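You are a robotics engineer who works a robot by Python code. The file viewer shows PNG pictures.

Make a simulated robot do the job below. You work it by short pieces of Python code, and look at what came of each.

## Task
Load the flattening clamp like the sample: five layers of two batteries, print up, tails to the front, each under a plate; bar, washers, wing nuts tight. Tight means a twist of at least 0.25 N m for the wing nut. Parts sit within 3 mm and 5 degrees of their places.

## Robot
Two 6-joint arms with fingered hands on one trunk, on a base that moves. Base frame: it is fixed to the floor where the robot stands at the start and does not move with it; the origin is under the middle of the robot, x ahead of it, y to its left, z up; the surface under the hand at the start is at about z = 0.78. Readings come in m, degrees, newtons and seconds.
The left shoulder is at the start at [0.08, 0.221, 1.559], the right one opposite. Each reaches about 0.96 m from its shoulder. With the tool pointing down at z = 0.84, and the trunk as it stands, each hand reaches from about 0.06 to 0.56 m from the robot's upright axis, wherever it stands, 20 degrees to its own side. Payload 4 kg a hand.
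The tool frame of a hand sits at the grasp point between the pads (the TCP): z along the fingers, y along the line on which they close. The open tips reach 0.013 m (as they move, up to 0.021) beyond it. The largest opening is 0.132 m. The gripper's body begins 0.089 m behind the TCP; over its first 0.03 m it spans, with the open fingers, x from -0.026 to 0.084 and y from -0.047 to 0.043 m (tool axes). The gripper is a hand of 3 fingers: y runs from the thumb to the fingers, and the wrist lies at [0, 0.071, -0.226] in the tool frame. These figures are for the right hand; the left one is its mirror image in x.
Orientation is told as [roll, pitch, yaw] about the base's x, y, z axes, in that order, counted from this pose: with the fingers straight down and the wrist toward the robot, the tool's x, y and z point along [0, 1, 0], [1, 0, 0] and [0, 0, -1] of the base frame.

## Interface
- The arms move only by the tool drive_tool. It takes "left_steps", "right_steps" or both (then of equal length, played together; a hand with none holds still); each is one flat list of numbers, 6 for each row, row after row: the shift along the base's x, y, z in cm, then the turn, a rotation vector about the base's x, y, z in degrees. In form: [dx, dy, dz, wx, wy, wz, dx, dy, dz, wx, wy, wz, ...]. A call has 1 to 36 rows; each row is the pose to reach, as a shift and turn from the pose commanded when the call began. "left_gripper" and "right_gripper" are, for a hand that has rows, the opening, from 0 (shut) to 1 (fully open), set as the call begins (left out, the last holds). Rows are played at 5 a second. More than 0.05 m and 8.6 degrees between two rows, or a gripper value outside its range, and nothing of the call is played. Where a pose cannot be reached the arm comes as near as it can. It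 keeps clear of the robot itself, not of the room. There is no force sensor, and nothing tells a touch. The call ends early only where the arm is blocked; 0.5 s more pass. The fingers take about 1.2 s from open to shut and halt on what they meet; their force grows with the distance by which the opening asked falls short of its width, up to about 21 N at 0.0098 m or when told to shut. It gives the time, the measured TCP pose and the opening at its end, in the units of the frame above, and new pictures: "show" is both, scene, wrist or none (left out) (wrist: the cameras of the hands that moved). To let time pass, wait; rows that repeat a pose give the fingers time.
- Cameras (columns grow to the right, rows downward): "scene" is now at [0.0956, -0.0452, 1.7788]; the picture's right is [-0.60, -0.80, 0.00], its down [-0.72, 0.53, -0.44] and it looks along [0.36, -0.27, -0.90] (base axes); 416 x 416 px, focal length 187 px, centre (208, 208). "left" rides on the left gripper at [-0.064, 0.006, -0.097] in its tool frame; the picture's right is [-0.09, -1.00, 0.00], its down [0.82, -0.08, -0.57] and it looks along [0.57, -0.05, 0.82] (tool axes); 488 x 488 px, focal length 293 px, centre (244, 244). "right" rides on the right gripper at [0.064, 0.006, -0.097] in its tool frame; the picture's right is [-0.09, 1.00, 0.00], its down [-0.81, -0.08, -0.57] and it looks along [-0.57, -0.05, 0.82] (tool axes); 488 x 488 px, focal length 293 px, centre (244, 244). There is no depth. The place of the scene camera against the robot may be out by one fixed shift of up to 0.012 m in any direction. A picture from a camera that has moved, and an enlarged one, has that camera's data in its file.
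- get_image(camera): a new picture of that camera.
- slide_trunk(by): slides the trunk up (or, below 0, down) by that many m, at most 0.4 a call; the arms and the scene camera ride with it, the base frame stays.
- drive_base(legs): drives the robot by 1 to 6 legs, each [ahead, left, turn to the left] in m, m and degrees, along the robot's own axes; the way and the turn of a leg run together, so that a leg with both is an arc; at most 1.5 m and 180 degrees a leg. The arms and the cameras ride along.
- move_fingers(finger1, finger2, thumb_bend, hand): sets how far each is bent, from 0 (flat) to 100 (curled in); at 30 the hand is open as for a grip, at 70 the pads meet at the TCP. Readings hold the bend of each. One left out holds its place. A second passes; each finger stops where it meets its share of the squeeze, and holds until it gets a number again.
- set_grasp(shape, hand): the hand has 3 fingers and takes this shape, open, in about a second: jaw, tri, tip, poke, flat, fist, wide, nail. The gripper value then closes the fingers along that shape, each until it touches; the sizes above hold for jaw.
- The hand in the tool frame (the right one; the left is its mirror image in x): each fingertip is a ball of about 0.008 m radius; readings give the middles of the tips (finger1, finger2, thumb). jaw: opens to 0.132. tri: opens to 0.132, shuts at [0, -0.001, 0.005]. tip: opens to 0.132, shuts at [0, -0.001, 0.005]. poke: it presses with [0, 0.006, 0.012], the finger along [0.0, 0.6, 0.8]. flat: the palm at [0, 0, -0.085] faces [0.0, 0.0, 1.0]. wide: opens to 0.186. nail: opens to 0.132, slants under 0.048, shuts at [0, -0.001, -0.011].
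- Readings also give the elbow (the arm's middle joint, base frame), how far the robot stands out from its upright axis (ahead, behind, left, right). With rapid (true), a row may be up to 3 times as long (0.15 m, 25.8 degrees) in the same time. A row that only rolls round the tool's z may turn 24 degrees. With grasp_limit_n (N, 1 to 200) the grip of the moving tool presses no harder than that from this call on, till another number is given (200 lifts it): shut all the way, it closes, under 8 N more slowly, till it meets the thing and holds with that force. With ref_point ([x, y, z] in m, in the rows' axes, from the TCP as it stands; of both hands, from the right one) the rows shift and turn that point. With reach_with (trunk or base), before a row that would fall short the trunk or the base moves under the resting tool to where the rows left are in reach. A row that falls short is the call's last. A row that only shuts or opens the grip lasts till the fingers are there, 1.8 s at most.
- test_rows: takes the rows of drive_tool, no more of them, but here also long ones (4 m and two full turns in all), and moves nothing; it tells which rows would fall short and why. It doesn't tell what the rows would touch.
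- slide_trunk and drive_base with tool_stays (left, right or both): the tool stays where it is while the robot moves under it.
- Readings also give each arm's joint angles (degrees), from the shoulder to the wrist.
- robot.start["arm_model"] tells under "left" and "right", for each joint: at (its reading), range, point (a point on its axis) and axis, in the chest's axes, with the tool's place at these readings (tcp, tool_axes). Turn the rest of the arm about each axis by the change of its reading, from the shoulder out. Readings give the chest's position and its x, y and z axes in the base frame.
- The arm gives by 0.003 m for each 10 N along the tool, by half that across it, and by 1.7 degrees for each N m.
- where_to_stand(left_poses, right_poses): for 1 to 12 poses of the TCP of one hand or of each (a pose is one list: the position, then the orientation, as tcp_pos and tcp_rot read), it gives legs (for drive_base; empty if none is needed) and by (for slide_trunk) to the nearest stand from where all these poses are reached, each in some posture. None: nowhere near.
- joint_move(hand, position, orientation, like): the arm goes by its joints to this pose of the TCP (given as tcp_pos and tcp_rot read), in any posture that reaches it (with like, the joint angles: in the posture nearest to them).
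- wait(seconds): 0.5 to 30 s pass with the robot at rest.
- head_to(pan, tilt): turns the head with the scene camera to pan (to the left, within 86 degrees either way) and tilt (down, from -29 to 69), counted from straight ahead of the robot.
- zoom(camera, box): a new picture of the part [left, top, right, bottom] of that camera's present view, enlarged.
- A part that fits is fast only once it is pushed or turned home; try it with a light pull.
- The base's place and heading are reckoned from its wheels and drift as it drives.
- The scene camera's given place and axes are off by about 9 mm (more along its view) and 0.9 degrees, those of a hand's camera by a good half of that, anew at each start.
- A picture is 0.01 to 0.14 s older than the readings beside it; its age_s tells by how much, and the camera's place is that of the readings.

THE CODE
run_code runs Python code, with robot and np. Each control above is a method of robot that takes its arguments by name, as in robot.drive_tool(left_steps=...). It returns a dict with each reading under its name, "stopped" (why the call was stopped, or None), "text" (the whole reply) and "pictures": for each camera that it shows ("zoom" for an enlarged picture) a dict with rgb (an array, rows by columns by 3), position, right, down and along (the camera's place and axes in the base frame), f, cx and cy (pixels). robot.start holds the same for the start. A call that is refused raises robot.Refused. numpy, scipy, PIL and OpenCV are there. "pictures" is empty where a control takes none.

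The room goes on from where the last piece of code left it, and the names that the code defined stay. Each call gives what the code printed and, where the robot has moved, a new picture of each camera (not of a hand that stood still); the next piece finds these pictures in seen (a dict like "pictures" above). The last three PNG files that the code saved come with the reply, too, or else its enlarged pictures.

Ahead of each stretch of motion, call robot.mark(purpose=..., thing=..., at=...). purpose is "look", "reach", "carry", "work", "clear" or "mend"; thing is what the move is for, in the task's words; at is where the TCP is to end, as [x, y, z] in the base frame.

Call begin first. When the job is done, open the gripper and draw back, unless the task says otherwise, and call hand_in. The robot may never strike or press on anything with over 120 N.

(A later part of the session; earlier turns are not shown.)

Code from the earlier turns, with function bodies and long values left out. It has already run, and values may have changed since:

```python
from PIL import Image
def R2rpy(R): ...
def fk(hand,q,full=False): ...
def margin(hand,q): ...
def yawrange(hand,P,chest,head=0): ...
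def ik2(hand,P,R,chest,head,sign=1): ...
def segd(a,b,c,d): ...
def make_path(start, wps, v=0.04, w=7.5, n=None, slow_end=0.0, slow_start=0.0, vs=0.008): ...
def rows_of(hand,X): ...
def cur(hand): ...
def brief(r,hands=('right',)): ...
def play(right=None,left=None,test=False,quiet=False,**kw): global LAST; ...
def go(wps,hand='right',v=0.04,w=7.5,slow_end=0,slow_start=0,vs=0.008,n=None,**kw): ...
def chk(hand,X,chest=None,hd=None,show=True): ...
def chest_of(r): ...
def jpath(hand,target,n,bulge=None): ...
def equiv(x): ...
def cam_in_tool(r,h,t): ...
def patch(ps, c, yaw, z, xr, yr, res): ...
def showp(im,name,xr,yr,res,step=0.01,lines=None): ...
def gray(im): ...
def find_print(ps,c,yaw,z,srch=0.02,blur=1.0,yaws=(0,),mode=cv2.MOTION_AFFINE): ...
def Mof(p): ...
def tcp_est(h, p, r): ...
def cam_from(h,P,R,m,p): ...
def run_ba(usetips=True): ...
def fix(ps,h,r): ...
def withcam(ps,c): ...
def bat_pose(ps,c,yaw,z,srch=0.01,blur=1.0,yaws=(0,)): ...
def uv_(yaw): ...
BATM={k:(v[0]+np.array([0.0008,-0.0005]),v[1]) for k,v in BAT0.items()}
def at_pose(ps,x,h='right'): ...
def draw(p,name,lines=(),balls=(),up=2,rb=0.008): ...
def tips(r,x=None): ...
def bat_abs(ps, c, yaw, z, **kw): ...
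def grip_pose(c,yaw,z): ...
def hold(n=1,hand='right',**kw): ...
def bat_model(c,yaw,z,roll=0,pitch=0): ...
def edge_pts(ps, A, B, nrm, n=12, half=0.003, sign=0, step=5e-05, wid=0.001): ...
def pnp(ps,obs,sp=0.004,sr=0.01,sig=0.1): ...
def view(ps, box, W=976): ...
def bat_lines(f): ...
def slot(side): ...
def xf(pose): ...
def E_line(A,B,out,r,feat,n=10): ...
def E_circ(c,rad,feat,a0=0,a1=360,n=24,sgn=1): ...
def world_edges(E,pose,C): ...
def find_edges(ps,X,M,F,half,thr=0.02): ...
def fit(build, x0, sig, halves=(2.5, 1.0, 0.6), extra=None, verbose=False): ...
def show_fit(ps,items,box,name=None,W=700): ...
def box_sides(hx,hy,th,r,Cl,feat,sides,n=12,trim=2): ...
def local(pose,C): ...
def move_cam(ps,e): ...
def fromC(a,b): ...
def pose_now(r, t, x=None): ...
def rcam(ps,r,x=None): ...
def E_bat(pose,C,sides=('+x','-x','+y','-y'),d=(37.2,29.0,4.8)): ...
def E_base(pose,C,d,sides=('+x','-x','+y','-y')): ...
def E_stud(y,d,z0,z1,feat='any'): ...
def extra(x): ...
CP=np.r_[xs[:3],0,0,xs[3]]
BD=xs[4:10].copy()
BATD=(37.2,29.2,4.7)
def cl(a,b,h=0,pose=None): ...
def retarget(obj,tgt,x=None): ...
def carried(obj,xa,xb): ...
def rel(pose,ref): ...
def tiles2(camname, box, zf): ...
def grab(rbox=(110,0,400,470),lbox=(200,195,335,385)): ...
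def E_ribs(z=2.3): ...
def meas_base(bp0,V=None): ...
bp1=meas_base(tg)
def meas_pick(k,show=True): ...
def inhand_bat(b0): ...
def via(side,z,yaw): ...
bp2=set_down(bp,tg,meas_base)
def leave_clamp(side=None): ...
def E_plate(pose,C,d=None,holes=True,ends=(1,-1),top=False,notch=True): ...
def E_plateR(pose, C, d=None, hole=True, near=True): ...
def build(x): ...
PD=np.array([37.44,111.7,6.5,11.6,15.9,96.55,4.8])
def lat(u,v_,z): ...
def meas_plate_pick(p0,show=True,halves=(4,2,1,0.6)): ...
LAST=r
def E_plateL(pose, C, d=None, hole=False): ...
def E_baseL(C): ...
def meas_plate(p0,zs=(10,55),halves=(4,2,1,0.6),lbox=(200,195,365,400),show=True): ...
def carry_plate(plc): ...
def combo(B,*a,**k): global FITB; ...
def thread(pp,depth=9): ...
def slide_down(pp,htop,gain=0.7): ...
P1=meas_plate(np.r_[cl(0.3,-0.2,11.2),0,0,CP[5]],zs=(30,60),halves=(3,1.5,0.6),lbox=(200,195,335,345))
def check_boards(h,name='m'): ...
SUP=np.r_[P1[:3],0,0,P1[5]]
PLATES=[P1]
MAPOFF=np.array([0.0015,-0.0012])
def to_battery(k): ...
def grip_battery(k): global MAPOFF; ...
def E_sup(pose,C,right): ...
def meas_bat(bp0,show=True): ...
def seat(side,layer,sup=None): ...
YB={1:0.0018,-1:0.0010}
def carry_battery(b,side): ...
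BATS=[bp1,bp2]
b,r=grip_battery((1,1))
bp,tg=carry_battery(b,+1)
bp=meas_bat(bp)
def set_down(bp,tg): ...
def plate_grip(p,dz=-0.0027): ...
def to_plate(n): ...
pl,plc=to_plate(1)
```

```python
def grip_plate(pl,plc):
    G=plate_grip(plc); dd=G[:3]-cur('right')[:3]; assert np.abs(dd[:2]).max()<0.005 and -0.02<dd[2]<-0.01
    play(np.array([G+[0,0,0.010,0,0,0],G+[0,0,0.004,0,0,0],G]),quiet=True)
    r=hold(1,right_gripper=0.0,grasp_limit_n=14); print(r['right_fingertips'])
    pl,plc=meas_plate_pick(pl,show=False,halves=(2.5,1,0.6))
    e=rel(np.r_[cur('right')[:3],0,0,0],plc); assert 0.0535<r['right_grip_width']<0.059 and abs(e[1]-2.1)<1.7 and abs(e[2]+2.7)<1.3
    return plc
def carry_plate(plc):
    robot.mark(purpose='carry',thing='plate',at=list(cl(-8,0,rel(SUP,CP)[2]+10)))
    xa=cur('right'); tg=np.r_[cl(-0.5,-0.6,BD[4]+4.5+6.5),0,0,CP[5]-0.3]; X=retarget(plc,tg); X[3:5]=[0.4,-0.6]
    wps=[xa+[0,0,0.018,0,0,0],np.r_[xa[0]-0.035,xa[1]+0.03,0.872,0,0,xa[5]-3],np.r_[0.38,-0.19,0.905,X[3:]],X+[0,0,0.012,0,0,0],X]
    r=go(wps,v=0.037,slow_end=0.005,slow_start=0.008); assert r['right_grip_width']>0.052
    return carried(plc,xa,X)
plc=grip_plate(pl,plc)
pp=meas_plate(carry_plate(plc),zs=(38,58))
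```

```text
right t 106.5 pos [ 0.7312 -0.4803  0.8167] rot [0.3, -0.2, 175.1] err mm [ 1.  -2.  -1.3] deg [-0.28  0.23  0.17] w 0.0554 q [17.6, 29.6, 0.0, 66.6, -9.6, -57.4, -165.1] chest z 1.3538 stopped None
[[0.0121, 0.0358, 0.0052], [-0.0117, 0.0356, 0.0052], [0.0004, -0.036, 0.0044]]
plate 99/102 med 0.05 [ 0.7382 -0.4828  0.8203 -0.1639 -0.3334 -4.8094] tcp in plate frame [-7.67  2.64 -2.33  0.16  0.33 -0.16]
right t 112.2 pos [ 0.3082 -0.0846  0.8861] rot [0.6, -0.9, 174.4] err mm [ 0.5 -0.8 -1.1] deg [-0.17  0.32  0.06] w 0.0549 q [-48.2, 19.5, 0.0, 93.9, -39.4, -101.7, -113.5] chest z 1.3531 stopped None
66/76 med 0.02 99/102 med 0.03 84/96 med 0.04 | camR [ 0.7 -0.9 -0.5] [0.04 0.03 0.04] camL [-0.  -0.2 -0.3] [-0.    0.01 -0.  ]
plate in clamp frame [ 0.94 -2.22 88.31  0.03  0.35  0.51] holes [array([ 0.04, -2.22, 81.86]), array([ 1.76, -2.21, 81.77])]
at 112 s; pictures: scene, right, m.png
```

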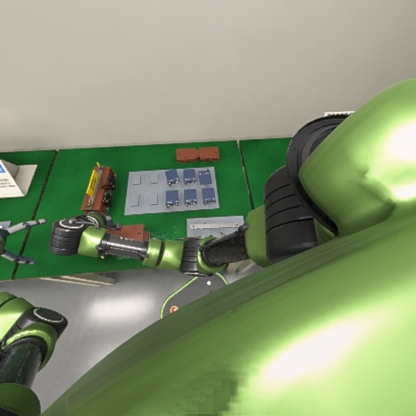

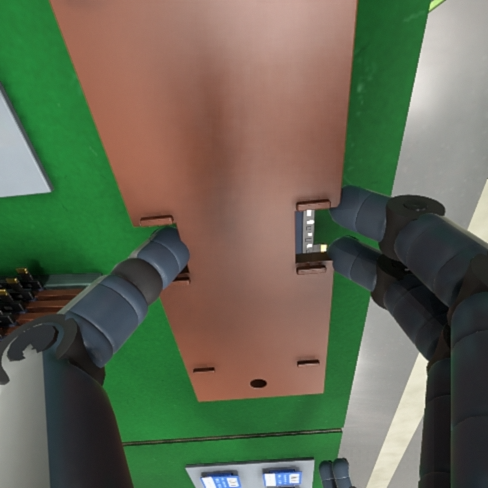

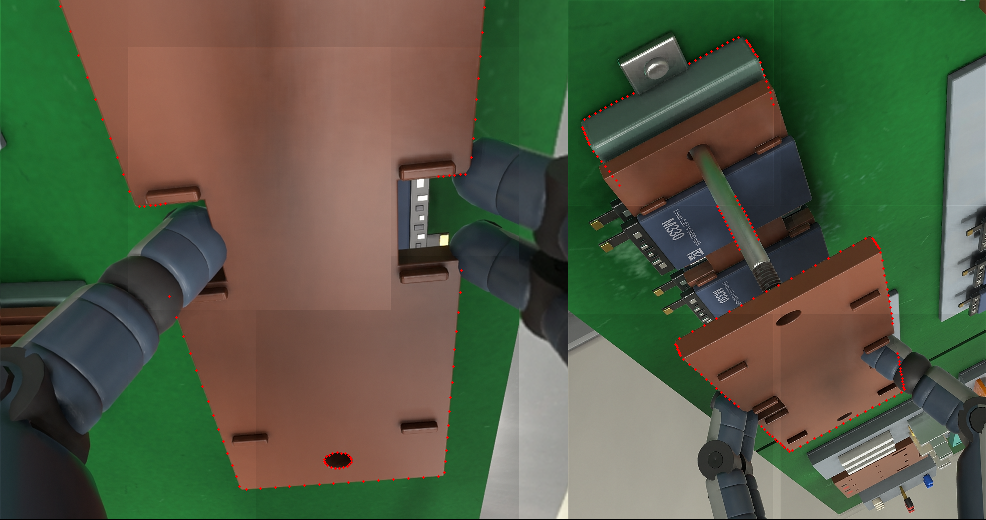

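```python
def hole_err(p,th=6.5): return max(np.linalg.norm((local(CP,cl(0,s*96.55,-th,p))*1000-[0,s*96.55,0])[:2]) for s in(1,-1))
def centred(pp,h=None,gain=1.0):
    r_=rel(pp,CP); h=r_[2] if h is None else h
    t=np.r_[cl(r_[0]*(1-gain),r_[1]*(1-gain),h),pp[3:5],CP[5]+r_[5]*(1-gain)]
    if abs(pp[3])>0.7: t[3]=0
    if abs(pp[4])>1.5: t[4]=0
    return t
def align(pp,zs):
    for it in range(2):
        if hole_err(pp)<1.25: break
        xa=cur('right'); h=rel(pp,CP)[2]; X=retarget(pp,centred(pp,max(h-1.0,BD[4]+6.5+2.2),0.9))
        play(np.array([(xa+X)/2,X]),quiet=True); pp=meas_plate(carried(pp,xa,X),zs=zs,halves=(2.5,1.2,0.6))
    return pp
def thread(pp,depth=9):
    assert hole_err(pp)<1.6
    xa=cur('right'); h=rel(pp,CP)[2]; X=retarget(pp,centred(pp,gain=0.7))
    tot=(h-6.5-BD[4]+depth)/1000
    zz=np.r_[0.001,np.linspace(0.003,tot,max(2,int(tot/0.003)))]
    play(np.array([X-[0,0,z,0,0,0] for z in zz]),quiet=True)
    return carried(pp,xa,cur('right'))
def slide_down(pp,htop,gain=0.7):
    xa=cur('right'); X=retarget(pp,centred(pp,htop,gain)); dz=xa[2]-X[2]
    go([X+[0,0,dz*0.8,0,0,0],X],v=0.012,slow_end=0.003,vs=0.004,quiet=True)
    return carried(pp,xa,X)
pp=align(pp,(38,58))
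pe=thread(pp); pp=meas_plate(pe,zs=(38,50),halves=(3,1.5,0.6)); print('expected',np.round(rel(pe,CP),2))
```

```text
66/76 med 0.02 99/102 med 0.03 83/96 med 0.04 | camR [ 0.3 -0.9  0. ] [-0.02  0.01 -0.01] camL [-0.  -0.3 -0.3] [0.01 0.01 0.  ]
plate in clamp frame [ 0.09 -0.02 87.79 -0.02  0.38  0.04] holes [array([-0.02, -0.02, 81.25]), array([ 0.11, -0.02, 81.33])]
66/76 med 0.03 89/102 med 0.03 86/96 med 0.05 | camR [-0.  -0.5  0.5] [ 0.01 -0.01 -0.  ] camL [-0.  -0.3 -0.3] [0.   0.01 0.  ]
plate in clamp frame [-0.96  0.1  77.28 -0.01  0.35  0.05] holes [array([-1.08,  0.1 , 70.77]), array([-0.91,  0.1 , 70.79])]
expected [ 0.03 -0.01 76.17 -0.02  0.38  0.01]
at 114 s; pictures: scene, right, m.png
```

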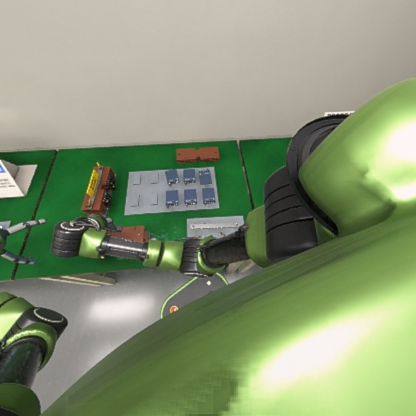

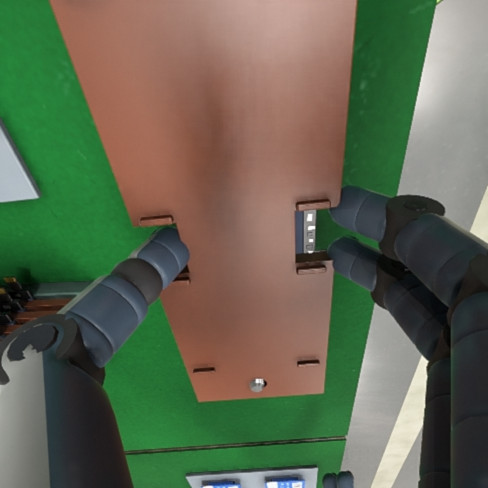

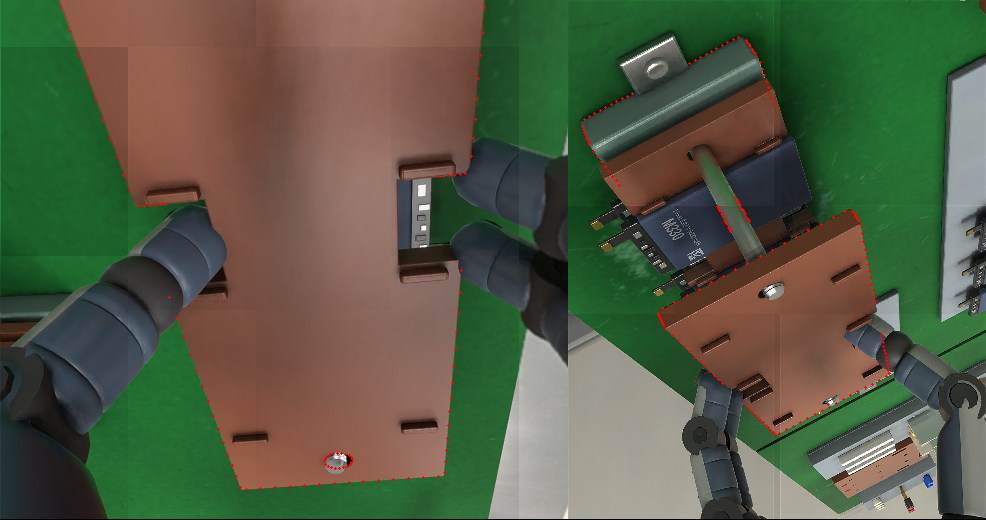

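```python
def seat_plate(pp):
    global SUP
    h=rel(SUP,CP)[2]+12.0
    pe=slide_down(pp,h+0.3,0.9)
    zs=(min(h+18,60),66); lb=(200,195,355,375)
    pp=meas_plate(pe,zs=zs,halves=(3,1.5,0.6),lbox=lb); e=rel(pp,CP)
    assert e[2]-h<3.2 and abs(e[3])<2.2
    robot.mark(purpose='clear',thing='plate',at=list(cur('right')[:3]))
    hold(1,right_gripper=0.715,quiet=True)
    P=meas_plate(np.r_[cl(0,0,h),0,0,CP[5]],zs=zs,halves=(3,1.5,0.6),lbox=lb); e=rel(P,CP)
    assert abs(e[2]-h)<0.9 and np.abs(e[3:]).max()<0.7
    PLATES.append(P); check_boards(h-12+3.2,'b'); SUP=np.r_[P[:3],0,0,P[5]]
seat_plate(pp)
```

```text
66/76 med 0.02 93/102 med 0.04 87/96 med 0.05 | camR [ 0.5 -0.   2.6] [0.09 0.04 0.05] camL [-0.3 -0.5 -0.2] [-0.03 -0.   -0.03]
plate in clamp frame [-0.23  0.66 27.48  0.84  0.67  0.05] holes [array([-0.36,  0.75, 22.4 ]), array([-0.24,  0.77, 19.57])]
Traceback (most recent call last):
  File "code67", line 13, in <module>
    seat_plate(pp)
    ~~~~~~~~~~^^^^
  File "code67", line 7, in seat_plate
    assert e[2]-h<3.2 and abs(e[3])<2.2
           ^^^^^^^^^^^^^^^^^^^^^^^^^^^^
AssertionError
at 116 s; pictures: scene, right, m.png
```

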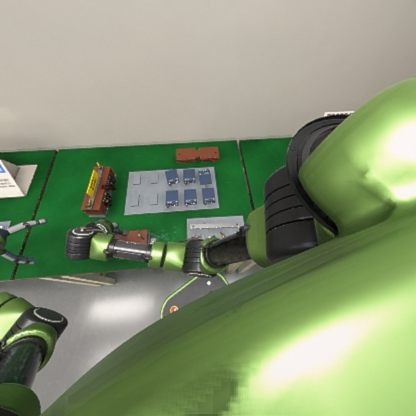

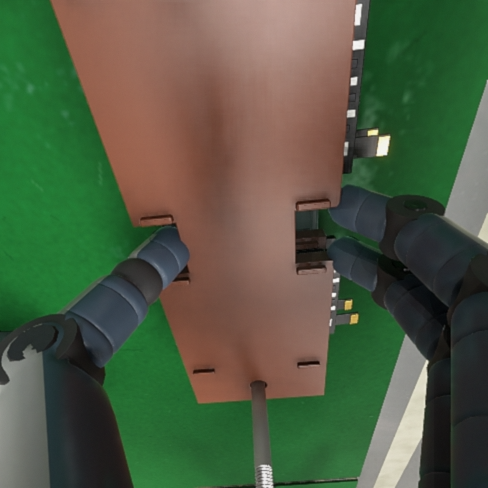

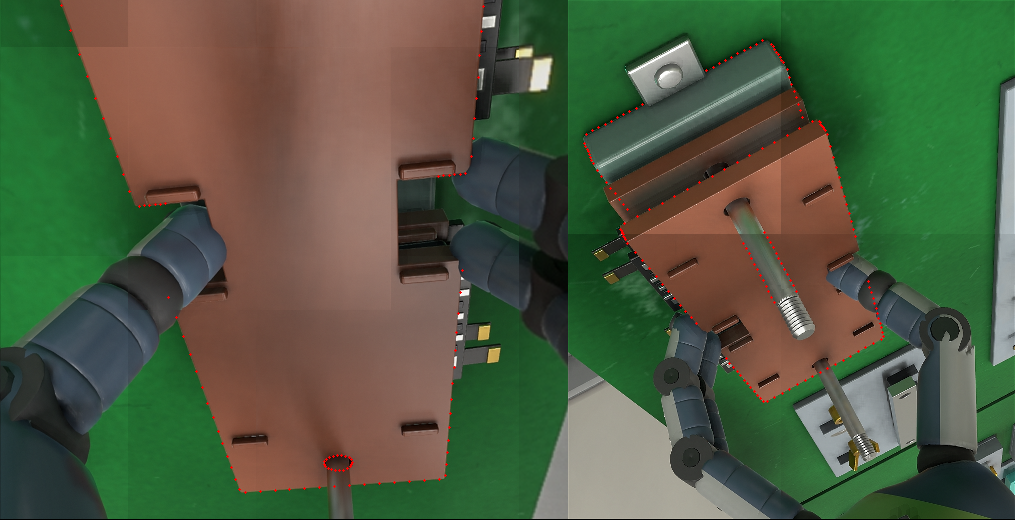

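```python
brief(LAST)
xa=cur('right'); X=xa+[0,0,-0.003,0,0,0]
play(np.array([(xa+X)/2,X]))
h=rel(SUP,CP)[2]+12.0; zs=(min(h+18,60),66); lb=(200,195,355,375)
pp=meas_plate(np.r_[cl(-0.2,0.6,25),0.7,0.5,CP[5]],zs=zs,halves=(3,1.5,0.6),lbox=lb)
```

```text
right t 116.0 pos [ 0.3073 -0.0828  0.8243] rot [0.3, -1.1, 173.9] err mm [-0.6 -1.   2.5] deg [0.15 0.49 0.08] w 0.0549 q [-48.3, 18.0, 0.0, 85.6, -38.4, -94.3, -106.7] chest z 1.3527 stopped None
right t 116.5 pos [ 0.308  -0.0821  0.8249] rot [0.2, -1.3, 174.0] err mm [ 0.1 -0.3  6.1] deg [0.27 0.67 0.18] w 0.0554 q [-48.2, 18.1, 0.0, 85.4, -38.1, -94.1, -106.7] chest z 1.3527 stopped None
66/76 med 0.02 92/102 med 0.04 86/96 med 0.04 | camR [ 0.2 -0.3  3.3] [-0.01  0.07  0.05] camL [-0.2 -0.6 -0.1] [-0.02 -0.01 -0.02]
plate in clamp frame [-0.24  0.74 26.95  1.82  0.99  0.08] holes [array([-0.43,  0.9 , 23.52]), array([-0.27,  1.  , 17.39])]
at 116 s; pictures: scene, m.png
```

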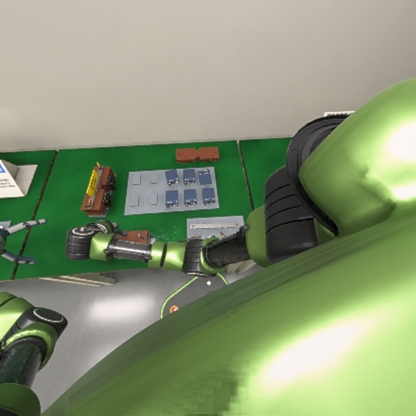

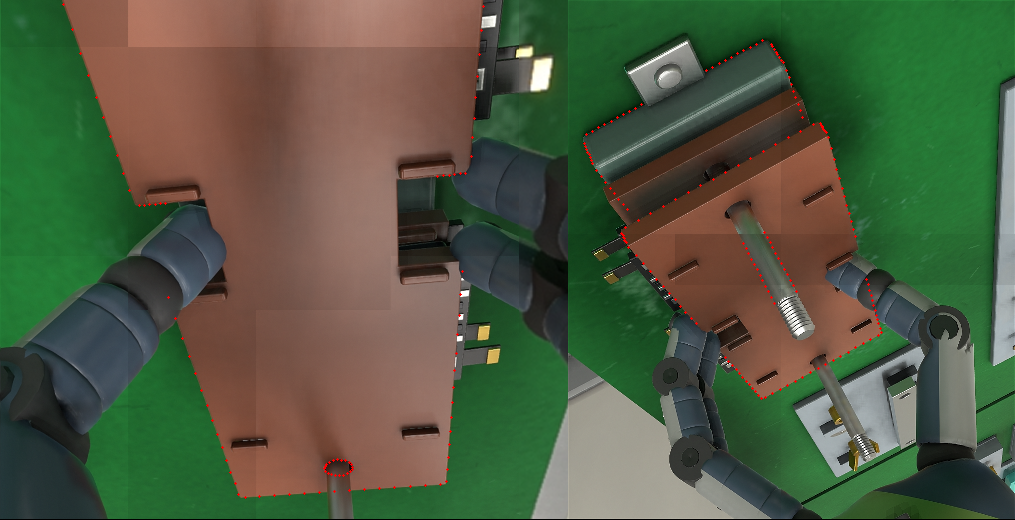

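```python
robot.mark(purpose='clear',thing='plate',at=list(cur('right')[:3]+[0,0,0.0055]))
play(np.array([cur('right')+[0,0,0.0055,0,0,0]]))
pp=meas_plate(np.r_[cl(-0.2,0.6,27.5),0.7,0.5,CP[5]],zs=zs,halves=(3,1.5,0.6),lbox=lb,show=False)
def release_plate(h):
    global SUP
    zs=(min(h+18,60),66); lb=(200,195,355,375)
    robot.mark(purpose='clear',thing='plate',at=list(cur('right')[:3]))
    hold(1,right_gripper=0.715,quiet=True)
    P=meas_plate(np.r_[cl(0,0,h),0,0,CP[5]],zs=zs,halves=(3,1.5,0.6),lbox=lb); e=rel(P,CP)
    check_boards(h-12+3.2,'b')
    assert abs(e[2]-h)<0.9 and np.abs(e[3:]).max()<0.7
    PLATES.append(P); SUP=np.r_[P[:3],0,0,P[5]]
release_plate(h)
```

```text
right t 117.0 pos [ 0.3078 -0.0817  0.824 ] rot [0.3, -1.3, 173.9] err mm [-0.1  0.1 -0.3] deg [0.17 0.69 0.08] w 0.0554 q [-48.2, 18.0, 0.0, 85.7, -38.2, -94.4, -106.8] chest z 1.3524 stopped None
66/76 med 0.03 93/102 med 0.04 85/96 med 0.05 | camR [ 0.2 -0.1  1.2] [0.07 0.03 0.08] camL [ 0.1 -0.2 -0.4] [0.03 0.   0.01]
plate in clamp frame [ 0.    0.76 27.2   1.16  0.99  0.18] holes [array([-0.37,  0.87, 22.65]), array([ 0.15,  0.91, 18.76])]
66/76 med 0.03 91/102 med 0.03 92/96 med 0.04 | camR [0.  0.1 0.5] [0.05 0.04 0.08] camL [-0.1 -0.3 -0.2] [-0.01  0.   -0.01]
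plate in clamp frame [ 0.39  0.54 23.89  0.02  0.   -0.14] holes [array([ 0.64,  0.54, 17.42]), array([ 0.15,  0.54, 17.36])]
at 118 s; pictures: scene, right, m.png, b.png
```

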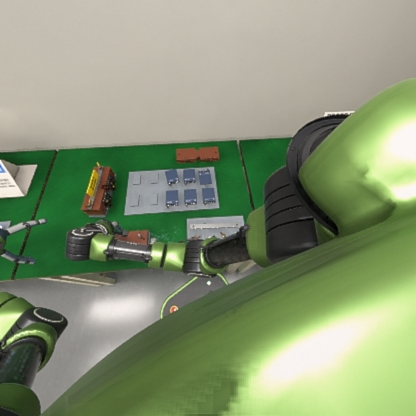

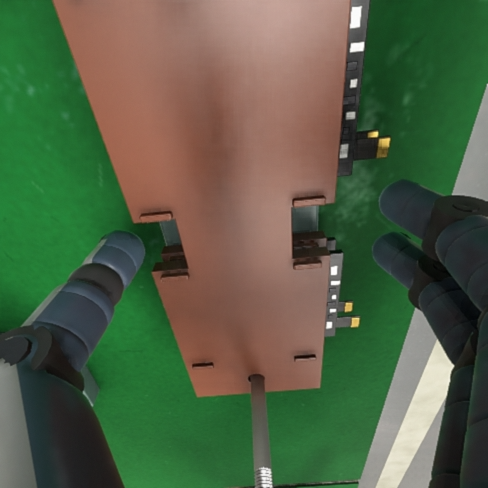

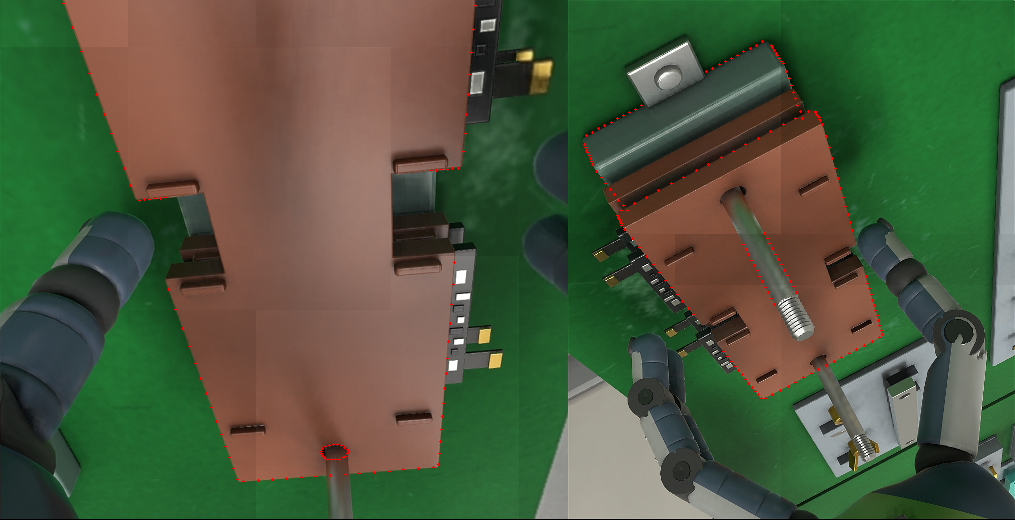

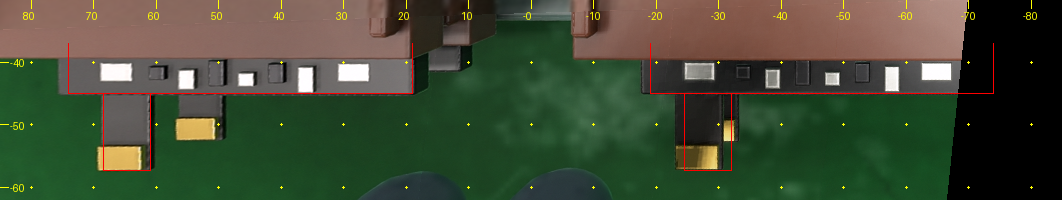

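```python
YB={1:0.0018,-1:0.0003}
to_battery((0,2)); b,r=grip_battery((0,2))
bp,tg=carry_battery(b,-1); bp=meas_bat(bp)
set_down(bp,tg)
to_battery((1,2)); b,r=grip_battery((1,2))
bp,tg=carry_battery(b,+1); bp=meas_bat(bp)
```

```text
right t 121.7 pos [ 0.4937 -0.3284  0.8135] rot [0.1, -0.4, 175.1] err mm [-0.1 -1.7 -1. ] deg [-0.06  0.41  0.24] w 0.0938 q [-9.8, 2.5, 0.0, 104.0, -25.1, -75.4, -140.4] chest z 1.3544 stopped None
pick (0, 2) 48/48 med 0.02 [ 0.498  -0.3192  0.8024 -0.2117  0.02   -5.1967] map diff [-1.  -1.9] print cc 0.98
right t 124.0 pos [ 0.4928 -0.3282  0.8004] rot [0.1, -0.2, 175.0] err mm [ 0.  -1.7 -0.3] deg [-0.08  0.21  0.2 ] w 0.0791 q [-9.8, 2.1, 0.0, 102.1, -25.4, -73.4, -139.4] chest z 1.3544 stopped None
in hand 39/48 med 0.05 [ 3.15 10.7   0.96 -1.82 -0.02 -0.01]
right t 127.4 pos [ 0.3085 -0.1417  0.8332] rot [-1.6, 0.0, 174.6] err mm [ 1.   0.7 -0.1] deg [-0.22 -0.   -0.07] w 0.0791 q [-46.3, 8.2, 0.0, 100.2, -38.6, -94.7, -110.5] chest z 1.3551 stopped None
58/84 med 0.09 42/52 med 0.03 76/96 med 0.08 42/48 med 0.04 42/48 med 0.03 | camR [0.9 0.2 0.2] [ 0.27 -0.01  0.04] camL [ 0.  -0.2 -0.4] [-0.03  0.01 -0.02]
battery on plate [  1.24 -46.72  11.17   0.63  -0.23  -0.18]
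67/84 med 0.06 42/52 med 0.02 74/96 med 0.07 43/48 med 0.03 42/48 med 0.02 | camR [ 0.3 -0.4  1. ] [ 0.11 -0.03  0.08] camL [-0.1 -0.3 -0.5] [-0.04  0.01  0.01]
battery on plate [ -0.72 -48.28   4.54   0.19  -0.07  -0.03]
  in clamp frame [ -0.45 -47.75  28.43   0.19  -0.07  -0.18]
Traceback (most recent call last):
  File "code70", line 4, in <module>
    set_down(bp,tg)
    ~~~~~~~~^^^^^^^
  File "code64", line 12, in set_down
    assert abs(c[0])<1.8 and abs(abs(e[1])-46.5)<1.5 and abs(e[2]-5)<0.9 and np.abs(e[3:5]).max()<0.8 and abs(e[5])<1.5
           ^^^^^^^^^^^^^^^^^^^^^^^^^^^^^^^^^^^^^^^^^^^^^^^^^^^^^^^^^^^^^^^^^^^^^^^^^^^^^^^^^^^^^^^^^^^^^^^^^^^^^^^^^^^^
AssertionError
at 130 s; pictures: scene, right, m.png
```

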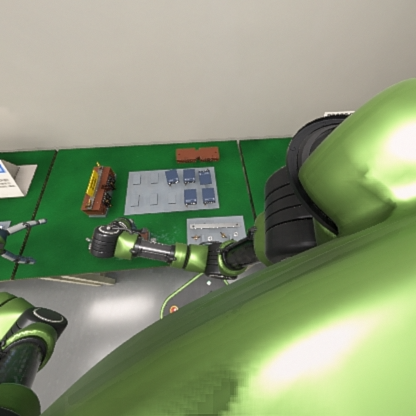

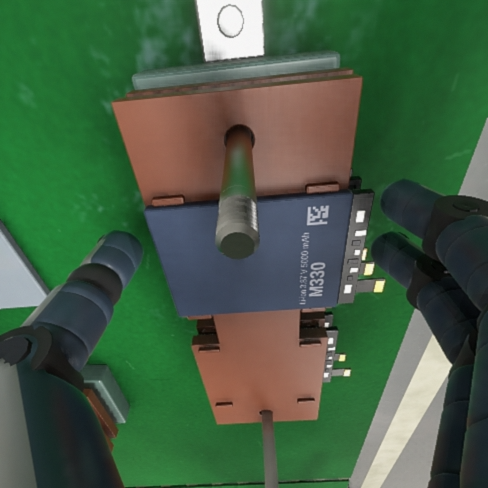

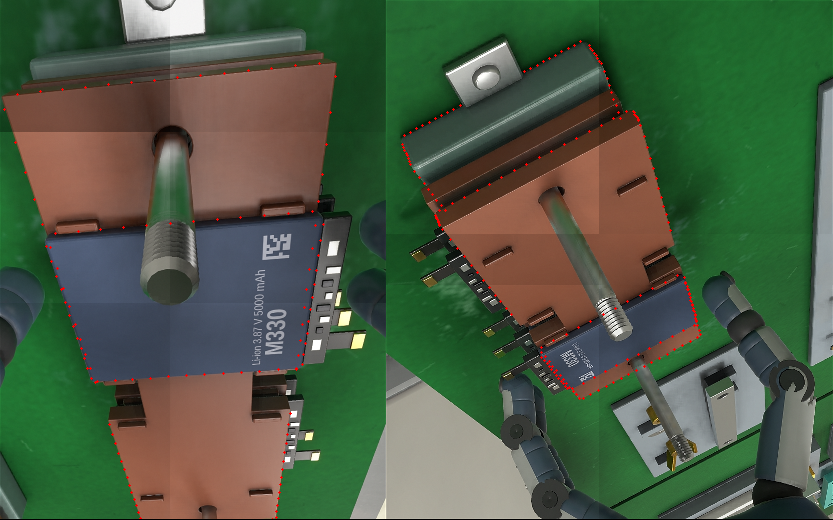

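```python
a=view(tiles2('right',(135,180,205,225),6),[135,180,205,225],520)['rgb']; b_=view(tiles2('right',(295,168,365,213),6),[295,168,365,213],520)['rgb']
Image.fromarray(np.hstack([a,b_])).save('m.png')
```

```text
at 130 s; pictures: m.png
```

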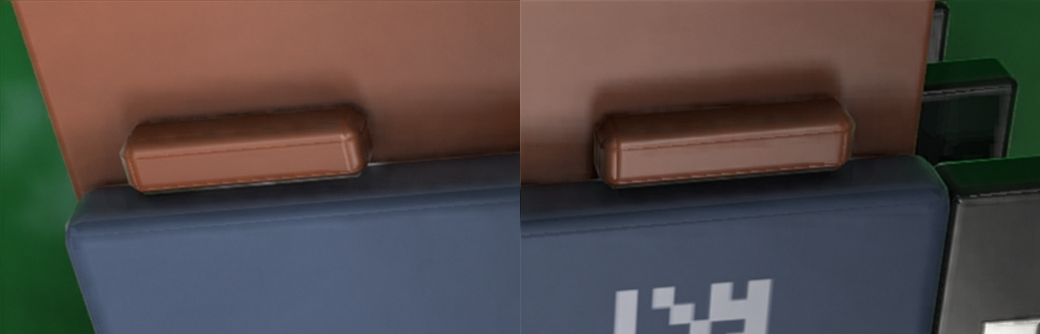

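```python
BATS.append(np.r_[cl(-0.45,-47.75,28.43),0,0,CP[5]-0.18])
def set_down(bp,tg):
    t2=tg.copy()
    if np.abs(bp[3:5]).max()<2.5: t2[3:5]=bp[3:5]
    if abs(bp[5]-tg[5])<0.4: t2[5]=bp[5]
    if tg[1]<CP[1] and tg[1]-bp[1]<0.0008: t2[1]+=0.0009
    X2=retarget(bp,t2); dz=cur('right')[2]-X2[2]
    assert np.abs(X2[:2]-cur('right')[:2]).max()<0.004 and 0.003<dz<0.010
    X=np.array([X2+[0,0,dz*0.85,0,0,0],X2+[0,0,dz*0.55,0,0,0],X2+[0,0,dz*0.2,0,0,0],X2])
    play(X,quiet=True)
    robot.mark(purpose='clear',thing='battery',at=list(X2[:3]))
    hold(1,right_gripper=0.715,quiet=True)
    b=meas_bat(tg); e=rel(b,SUP); c=rel(b,CP); print('  in clamp frame',np.round(c,2))
    assert abs(c[0])<1.8 and abs(abs(c[1])-46.5)<1.8 and abs(e[2]-4.8)<0.6 and np.abs(e[3:5]).max()<0.7 and abs(e[5])<1.5
    BATS.append(b); return b
to_battery((1,2)); b,r=grip_battery((1,2))
bp,tg=carry_battery(b,+1); bp=meas_bat(bp)
```

```text
right t 133.6 pos [ 0.6163 -0.3413  0.8142] rot [0.3, -0.1, -174.0] err mm [-0.5 -2.2 -0.3] deg [-0.31  0.07 -0.05] w 0.0943 q [0.9, 16.7, 0.0, 85.8, -13.2, -64.5, -160.1] chest z 1.3529 stopped None
pick (1, 2) 46/48 med 0.02 [ 0.622  -0.331   0.802  -0.1572  0.0005  6.0475] map diff [ 0.8 -2.1] print cc 0.97
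right t 136.4 pos [ 0.6182 -0.3426  0.7998] rot [0.3, -0.2, -174.0] err mm [-0.3 -3.1 -0.3] deg [-0.32  0.17 -0.05] w 0.079 q [1.0, 16.9, 0.0, 83.0, -13.4, -62.1, -159.6] chest z 1.3529 stopped None
in hand 38/48 med 0.04 [ 3.26 10.04  1.01 -1.46  0.1   0.41]
right t 140.4 pos [ 0.3162 -0.0495  0.8328] rot [-1.2, 0.0, 174.1] err mm [ 0.3 -1.9 -0.5] deg [-0.25  0.12 -0.15] w 0.0789 q [-48.8, 22.6, 0.0, 80.2, -39.0, -92.5, -104.9] chest z 1.3526 stopped None
36/96 med 0.02 42/52 med 0.04 64/96 med 0.05 45/48 med 0.04 38/48 med 0.07 | camR [-0.4  0.6  1.7] [-0.01  0.04  0.16] camL [ 0.1 -0.2 -0.3] [-0.01 -0.01 -0.06]
battery on plate [-0.45 46.41 12.34  0.15  0.04 -0.16]
at 140 s; pictures: scene, right, m.png
```

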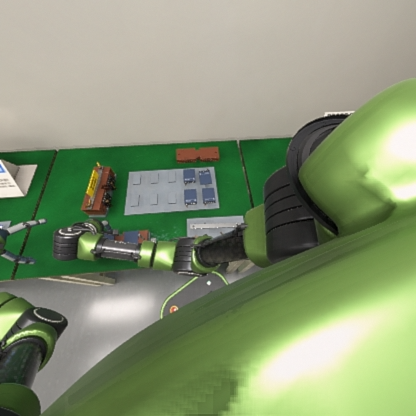

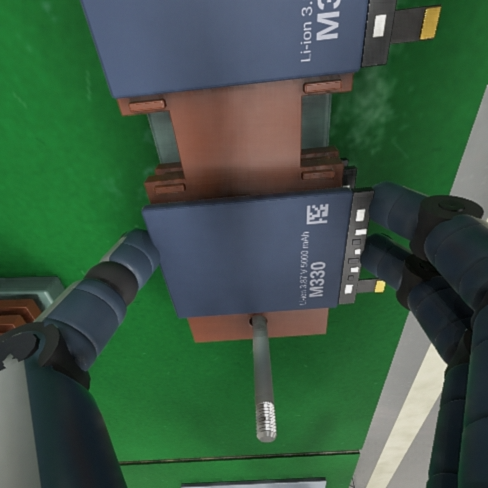

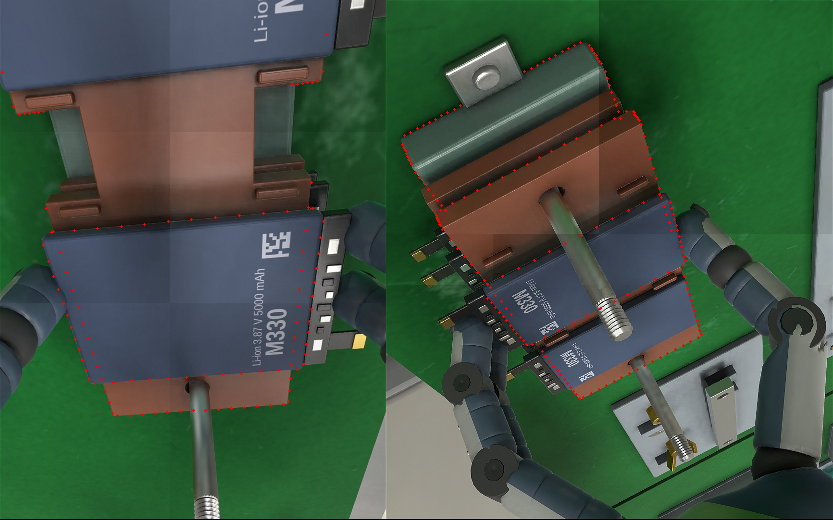

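```python
set_down(bp,tg)
def to_plate(n):
    p=np.r_[0.7383,-0.4828,0.8304-0.0101*n,0,0,-5.25]; G=plate_grip(p)
    robot.mark(purpose='reach',thing='plate',at=list(G[:3]))
    wps=leave_clamp()+[np.r_[G[0]-0.03,G[1]+0.03,max(G[2]+0.045,0.85),0,0,G[5]-2],G+[0,0.001,0.015,0,0,0]]
    go(wps,v=0.045,slow_start=0.006,slow_end=0.004)
    return meas_plate_pick(p,show=False)
def carry_plate(plc):
    robot.mark(purpose='carry',thing='plate',at=list(cl(-8,0,rel(SUP,CP)[2]+12)))
    xa=cur('right'); tg=np.r_[cl(-0.6,0.3,BD[4]+4.5+6.5),0,0,CP[5]-0.55]; X=retarget(plc,tg); X[3:5]=[0.4,-0.6]
    wps=[xa+[0,0,0.022,0,0,0],np.r_[xa[0]-0.035,xa[1]+0.03,0.868,0,0,xa[5]-3],np.r_[0.38,-0.19,0.905,X[3:]],X+[0,0,0.012,0,0,0],X]
    r=go(wps,v=0.037,slow_end=0.005,slow_start=0.008); assert r['right_grip_width']>0.052
    return carried(plc,xa,X)
pl,plc=to_plate(2)
plc=grip_plate(pl,plc)
pp=meas_plate(carry_plate(plc),zs=(48,62))
```

```text
37/96 med 0.01 42/52 med 0.04 58/96 med 0.07 48/48 med 0.03 37/48 med 0.07 | camR [-0.2 -0.4  1.4] [0.05 0.03 0.2 ] camL [ 0.1 -0.2 -0.2] [-0.01 -0.01 -0.05]
battery on plate [ 0.33 46.32  4.95  0.05  0.   -0.23]
  in clamp frame [ 0.84 46.86 28.84  0.05  0.   -0.37]
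right t 148.0 pos [ 0.7307 -0.4795  0.8205] rot [0.2, 0.0, 174.5] err mm [ 0.2 -0.7 -2. ] deg [-0.2   0.02 -0.25] w 0.0932 q [17.6, 29.6, 0.0, 67.2, -9.9, -58.0, -164.7] chest z 1.3527 stopped None
plate 102/102 med 0.03 [ 0.7387 -0.4825  0.81   -0.1182 -0.0895 -5.267 ] tcp in plate frame [-7.83  2.27 11.62  0.12  0.09 -0.12]
right t 151.2 pos [ 0.7319 -0.4802  0.8062] rot [0.1, -0.1, 174.5] err mm [ 1.5 -1.4 -2. ] deg [-0.09  0.11 -0.37] w 0.0552 q [17.6, 29.6, 0.0, 65.0, -10.1, -55.8, -164.3] chest z 1.3527 stopped None
[[0.0121, 0.0357, 0.0055], [-0.0126, 0.0372, 0.0053], [-0.0005, -0.0355, 0.0032]]
plate 97/102 med 0.04 [ 0.7377 -0.4827  0.8098 -0.0234 -0.359  -4.9723] tcp in plate frame [-7.21  2.25 -2.01  0.02  0.36 -0.46]
right t 156.7 pos [ 0.307  -0.0835  0.8875] rot [0.5, -0.9, 173.7] err mm [-1.2 -0.3 -0. ] deg [-0.07  0.31 -0.1 ] w 0.055 q [-48.4, 20.0, 0.0, 93.4, -39.6, -102.2, -112.9] chest z 1.3544 stopped None
66/76 med 0.02 99/102 med 0.03 84/96 med 0.03 | camR [0.1 0.4 0. ] [-0.03  0.03  0.05] camL [-0.  -0.4 -0.3] [ 0.01  0.01 -0.  ]
plate in clamp frame [-0.84  0.29 88.97 -0.21  0.3  -0.12] holes [array([-0.67,  0.26, 82.12]), array([-1.08,  0.26, 82.82])]
at 157 s; pictures: scene, right, m.png
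```

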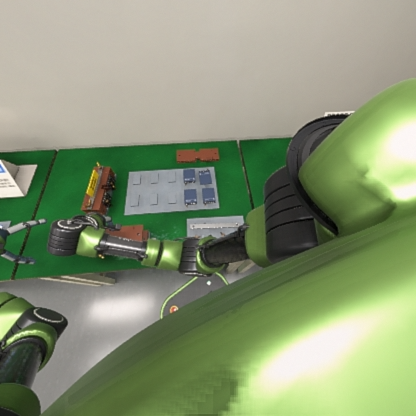

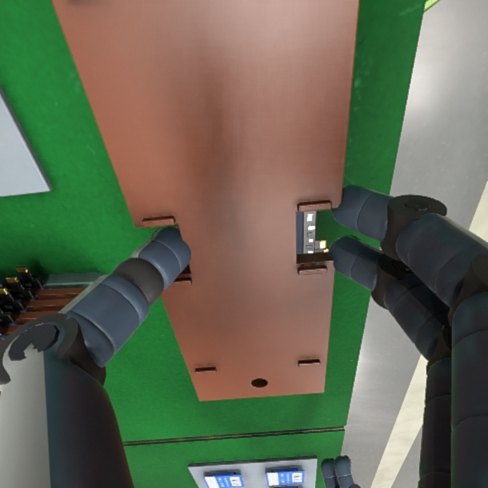

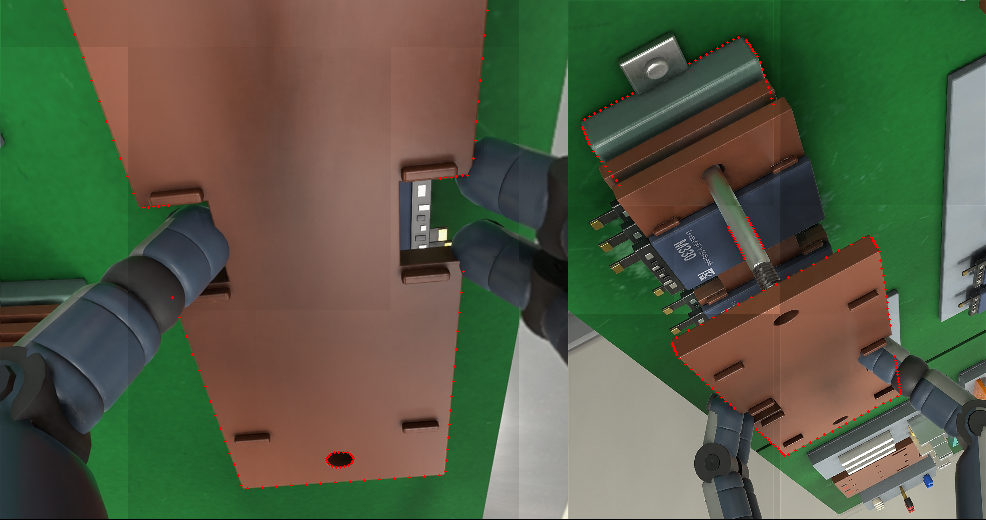

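```python
def put_plate(pp):
    hs=rel(SUP,CP)[2]; z0=min(hs+22,58)
    pp=align(pp,(z0,62))
    pe=thread(pp); pp=meas_plate(pe,zs=(min(z0,50),54),halves=(3,1.5,0.6),show=False)
    e=rel(pp,CP); assert e[2]-rel(pe,CP)[2]<2.0 and abs(e[3])<1.3 and hole_err(pp)<1.5
    h=hs+11.9
    pe=slide_down(pp,h+2.6,0.8)
    pp=meas_plate(pe,zs=(min(h+18,62),68),halves=(3,1.5,0.6),lbox=(200,195,355,385),show=False); e=rel(pp,CP)
    assert e[2]-h<4.6 and abs(e[3])<2.2
    release_plate(h)
put_plate(pp)
```

```text
66/76 med 0.02 91/102 med 0.03 82/96 med 0.06 | camR [-0.1 -0.1  0.1] [-0.07 -0.01  0.08] camL [ 0.  -0.4 -0.2] [ 0.    0.01 -0.  ]
plate in clamp frame [-0.24 -0.53 76.59 -0.27  0.26 -0.12] holes [array([-0.07, -0.57, 69.64]), array([-0.47, -0.56, 70.54])]
64/76 med 0.03 87/102 med 0.04 86/96 med 0.05 | camR [-0.1 -0.3  0.8] [0.06 0.06 0.04] camL [-0.1 -0.2 -0.3] [ 0.  0. -0.]
plate in clamp frame [ 0.17 -0.27 39.67 -0.04  0.31 -0.06] holes [array([ 0.24, -0.27, 33.11]), array([ 0.02, -0.27, 33.24])]
66/76 med 0.02 94/102 med 0.04 91/96 med 0.03 | camR [-0.3 -0.2  1. ] [0.05 0.02 0.07] camL [-0.  -0.3 -0.3] [-0.   -0.   -0.01]
plate in clamp frame [ 0.45 -0.1  35.62 -0.02 -0.06  0.21] holes [array([ 0.11, -0.1 , 29.09]), array([ 0.8 , -0.1 , 29.14])]
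at 161 s; pictures: scene, right, m.png, b.png
```

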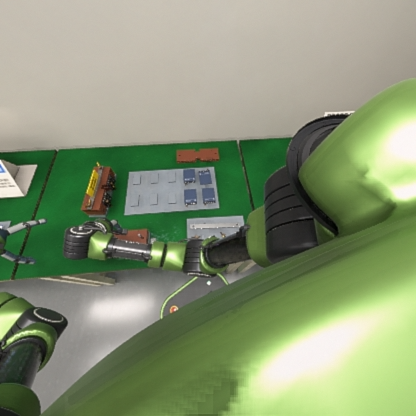

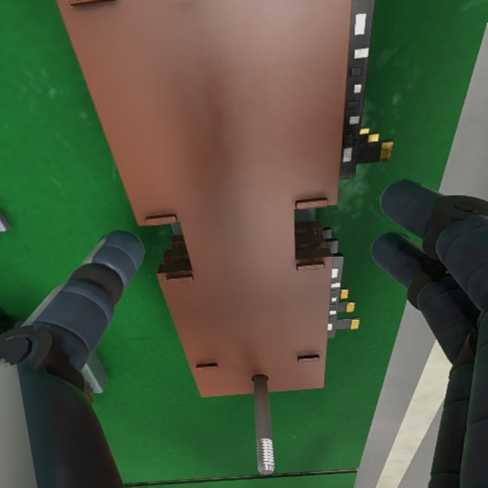

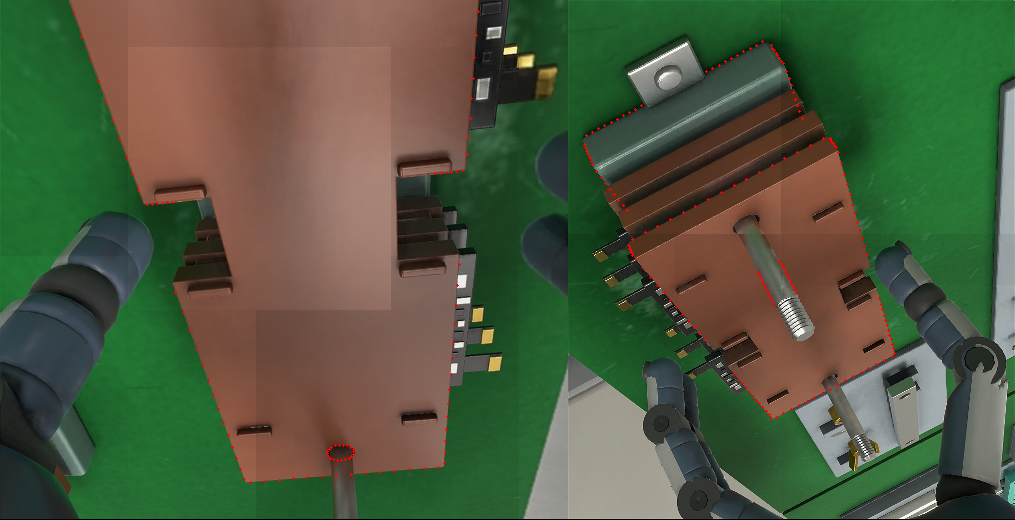

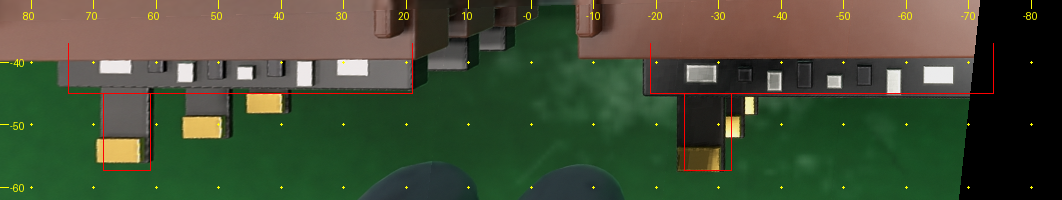

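```python
to_battery((0,3)); b,r=grip_battery((0,3))
bp,tg=carry_battery(b,-1); bp=meas_bat(bp)
set_down(bp,tg)
to_battery((1,3)); b,r=grip_battery((1,3))
bp,tg=carry_battery(b,+1); bp=meas_bat(bp)
```

```text
right t 164.6 pos [ 0.4868 -0.4145  0.8135] rot [0.0, -0.3, 174.9] err mm [ 0.3 -0.9 -1. ] deg [0.03 0.3  0.08] w 0.0943 q [1.4, -4.8, 0.0, 111.8, -19.0, -71.9, -150.8] chest z 1.3529 stopped None
pick (0, 3) 47/48 med 0.02 [ 0.4893 -0.4063  0.8023 -0.1813  0.0084 -5.1675] map diff [-1.8 -2.3] print cc 0.97
right t 167.1 pos [ 0.4845 -0.4149  0.8008] rot [0.1, -0.3, 174.9] err mm [ 1.1 -0.5 -0.3] deg [-0.07  0.31  0.07] w 0.0789 q [1.2, -5.5, 0.0, 110.4, -19.4, -69.9, -149.9] chest z 1.3529 stopped None
in hand 39/48 med 0.05 [ 3.19 10.03  0.8  -1.77 -0.17  0.23]
right t 170.8 pos [ 0.3081 -0.1429  0.8441] rot [-1.5, -0.3, 174.8] err mm [ 0.5 -0.5 -1.1] deg [-0.26  0.14  0.02] w 0.0789 q [-46.2, 8.4, 0.0, 101.8, -38.4, -96.1, -111.9] chest z 1.354 stopped None
53/84 med 0.07 42/52 med 0.04 73/96 med 0.07 40/48 med 0.03 44/48 med 0.06 | camR [ 0.6 -0.4 -0.4] [ 0.14 -0.02  0.07] camL [-0.  -0.3 -0.3] [-0.    0.01 -0.01]
battery on plate [  0.6  -47.8    9.84   0.55  -0.14  -0.02]
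65/84 med 0.04 42/52 med 0.03 73/96 med 0.07 46/48 med 0.03 43/48 med 0.02 | camR [ 0.5 -0.2  0.5] [0.19 0.   0.05] camL [ 0.1 -0.3 -0.3] [-0.01  0.02 -0.02]
battery on plate [ -0.49 -46.83   4.58   0.24  -0.01  -0.06]
  in clamp frame [  0.12 -46.92  40.19   0.24  -0.01   0.14]
right t 176.9 pos [ 0.6044 -0.4269  0.8134] rot [0.0, -0.1, 175.0] err mm [ 0.7 -1.6 -1.1] deg [0.01 0.1  0.16] w 0.0941 q [8.8, 11.0, 0.0, 93.5, -14.8, -67.1, -157.3] chest z 1.3529 stopped None
pick (1, 3) 47/48 med 0.02 [ 0.6108 -0.4182  0.8019 -0.206   0.0054 -5.157 ] map diff [-0.7 -3.3] print cc 0.98
right t 180.2 pos [ 0.6043 -0.4266  0.8005] rot [0.0, -0.2, 175.0] err mm [-0.3 -0.8 -0.1] deg [0.02 0.2  0.16] w 0.0784 q [8.8, 10.9, 0.0, 91.3, -15.0, -65.0, -156.6] chest z 1.3529 stopped None
in hand 38/48 med 0.04 [ 3.45  9.8   1.12 -1.94  0.02 -0.2 ]
right t 184.4 pos [ 0.3152 -0.0488  0.8449] rot [-1.7, -0.1, 175.3] err mm [-0.5 -0.8  0.1] deg [-0.23  0.15  0.09] w 0.0783 q [-48.8, 22.2, 0.0, 82.6, -38.8, -93.0, -106.8] chest z 1.3519 stopped None
36/96 med 0.01 42/52 med 0.03 64/96 med 0.06 45/48 med 0.02 35/48 med 0.07 | camR [-0.6 -0.   0.3] [-0.05  0.02 -0.02] camL [ 0.  -0.3 -0.1] [ 0.01  0.02 -0.01]
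battery on plate [-0.76 46.23 11.34  0.39 -0.23 -0.03]
at 184 s; pictures: scene, right, m.png
```

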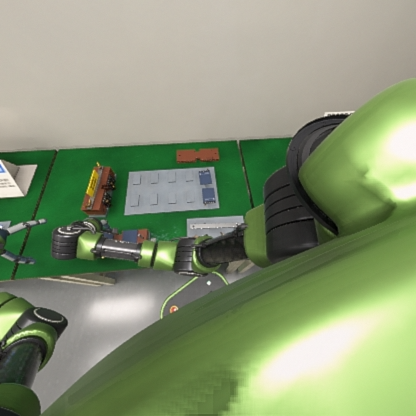

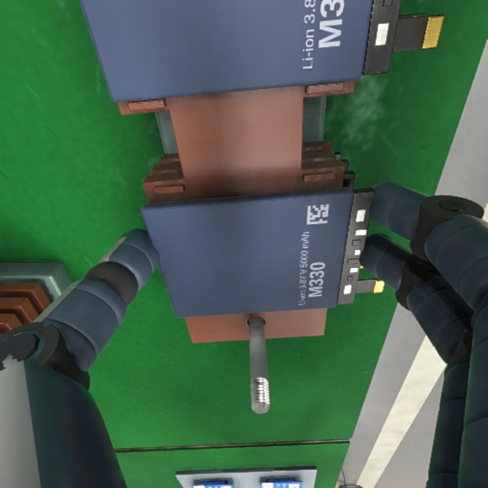

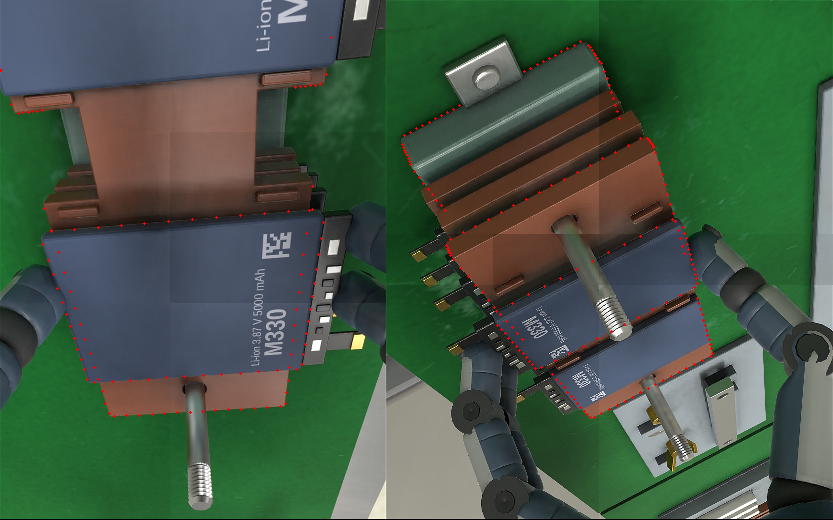

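```python
set_down(bp,tg)
def grip_plate(pl,plc):
    G=plate_grip(plc); dd=G[:3]-cur('right')[:3]; assert np.abs(dd[:2]).max()<0.005 and -0.02<dd[2]<-0.01
    play(np.array([G+[0,0,0.011,0,0,0],G+[0,0,0.005,0,0,0],G]),quiet=True,right_gripper=0.59)
    r=hold(1,right_gripper=0.0,grasp_limit_n=14); print(r['right_fingertips'])
    pl,plc=meas_plate_pick(pl,show=False,halves=(2.5,1,0.6))
    e=rel(np.r_[cur('right')[:3],0,0,0],plc); assert 0.0535<r['right_grip_width']<0.059 and abs(e[1]-2.1)<1.7 and abs(e[2]+2.7)<1.3
    return plc
pl,plc=to_plate(3)
Rv,xt=rcam(tiles2('right',(60,60,470,400),3),LAST)
xr=(-0.10,0.06); yr=(-0.05,0.13)
im,_,_=patch(Rv,pl[:2],pl[5],0.789,xr,yr,0.0003); showp(im,'m',xr,yr,0.0003,0.02);
```

```text
36/96 med 0.01 42/52 med 0.04 59/96 med 0.08 48/48 med 0.02 35/48 med 0.08 | camR [-0.8  0.3  1.5] [0.04 0.01 0.08] camL [ 0.  -0.3 -0.2] [ 0.    0.01 -0.02]
battery on plate [-0.1  47.    4.94  0.05 -0.01 -0.09]
  in clamp frame [ 0.18 46.9  40.56  0.05 -0.01  0.11]
right t 191.3 pos [ 0.7299 -0.4809  0.8116] rot [0.0, -0.1, 174.9] err mm [-0.6 -2.1 -0.8] deg [0.01 0.1  0.15] w 0.0935 q [17.6, 29.5, 0.0, 65.8, -9.9, -56.4, -164.6] chest z 1.3546 stopped None
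plate 102/102 med 0.04 [ 0.7389 -0.483   0.8003 -0.0245 -0.0556 -5.1971] tcp in plate frame [-8.72  2.46 11.72  0.02  0.06  0.05]
at 191 s; pictures: scene, right, m.png
```

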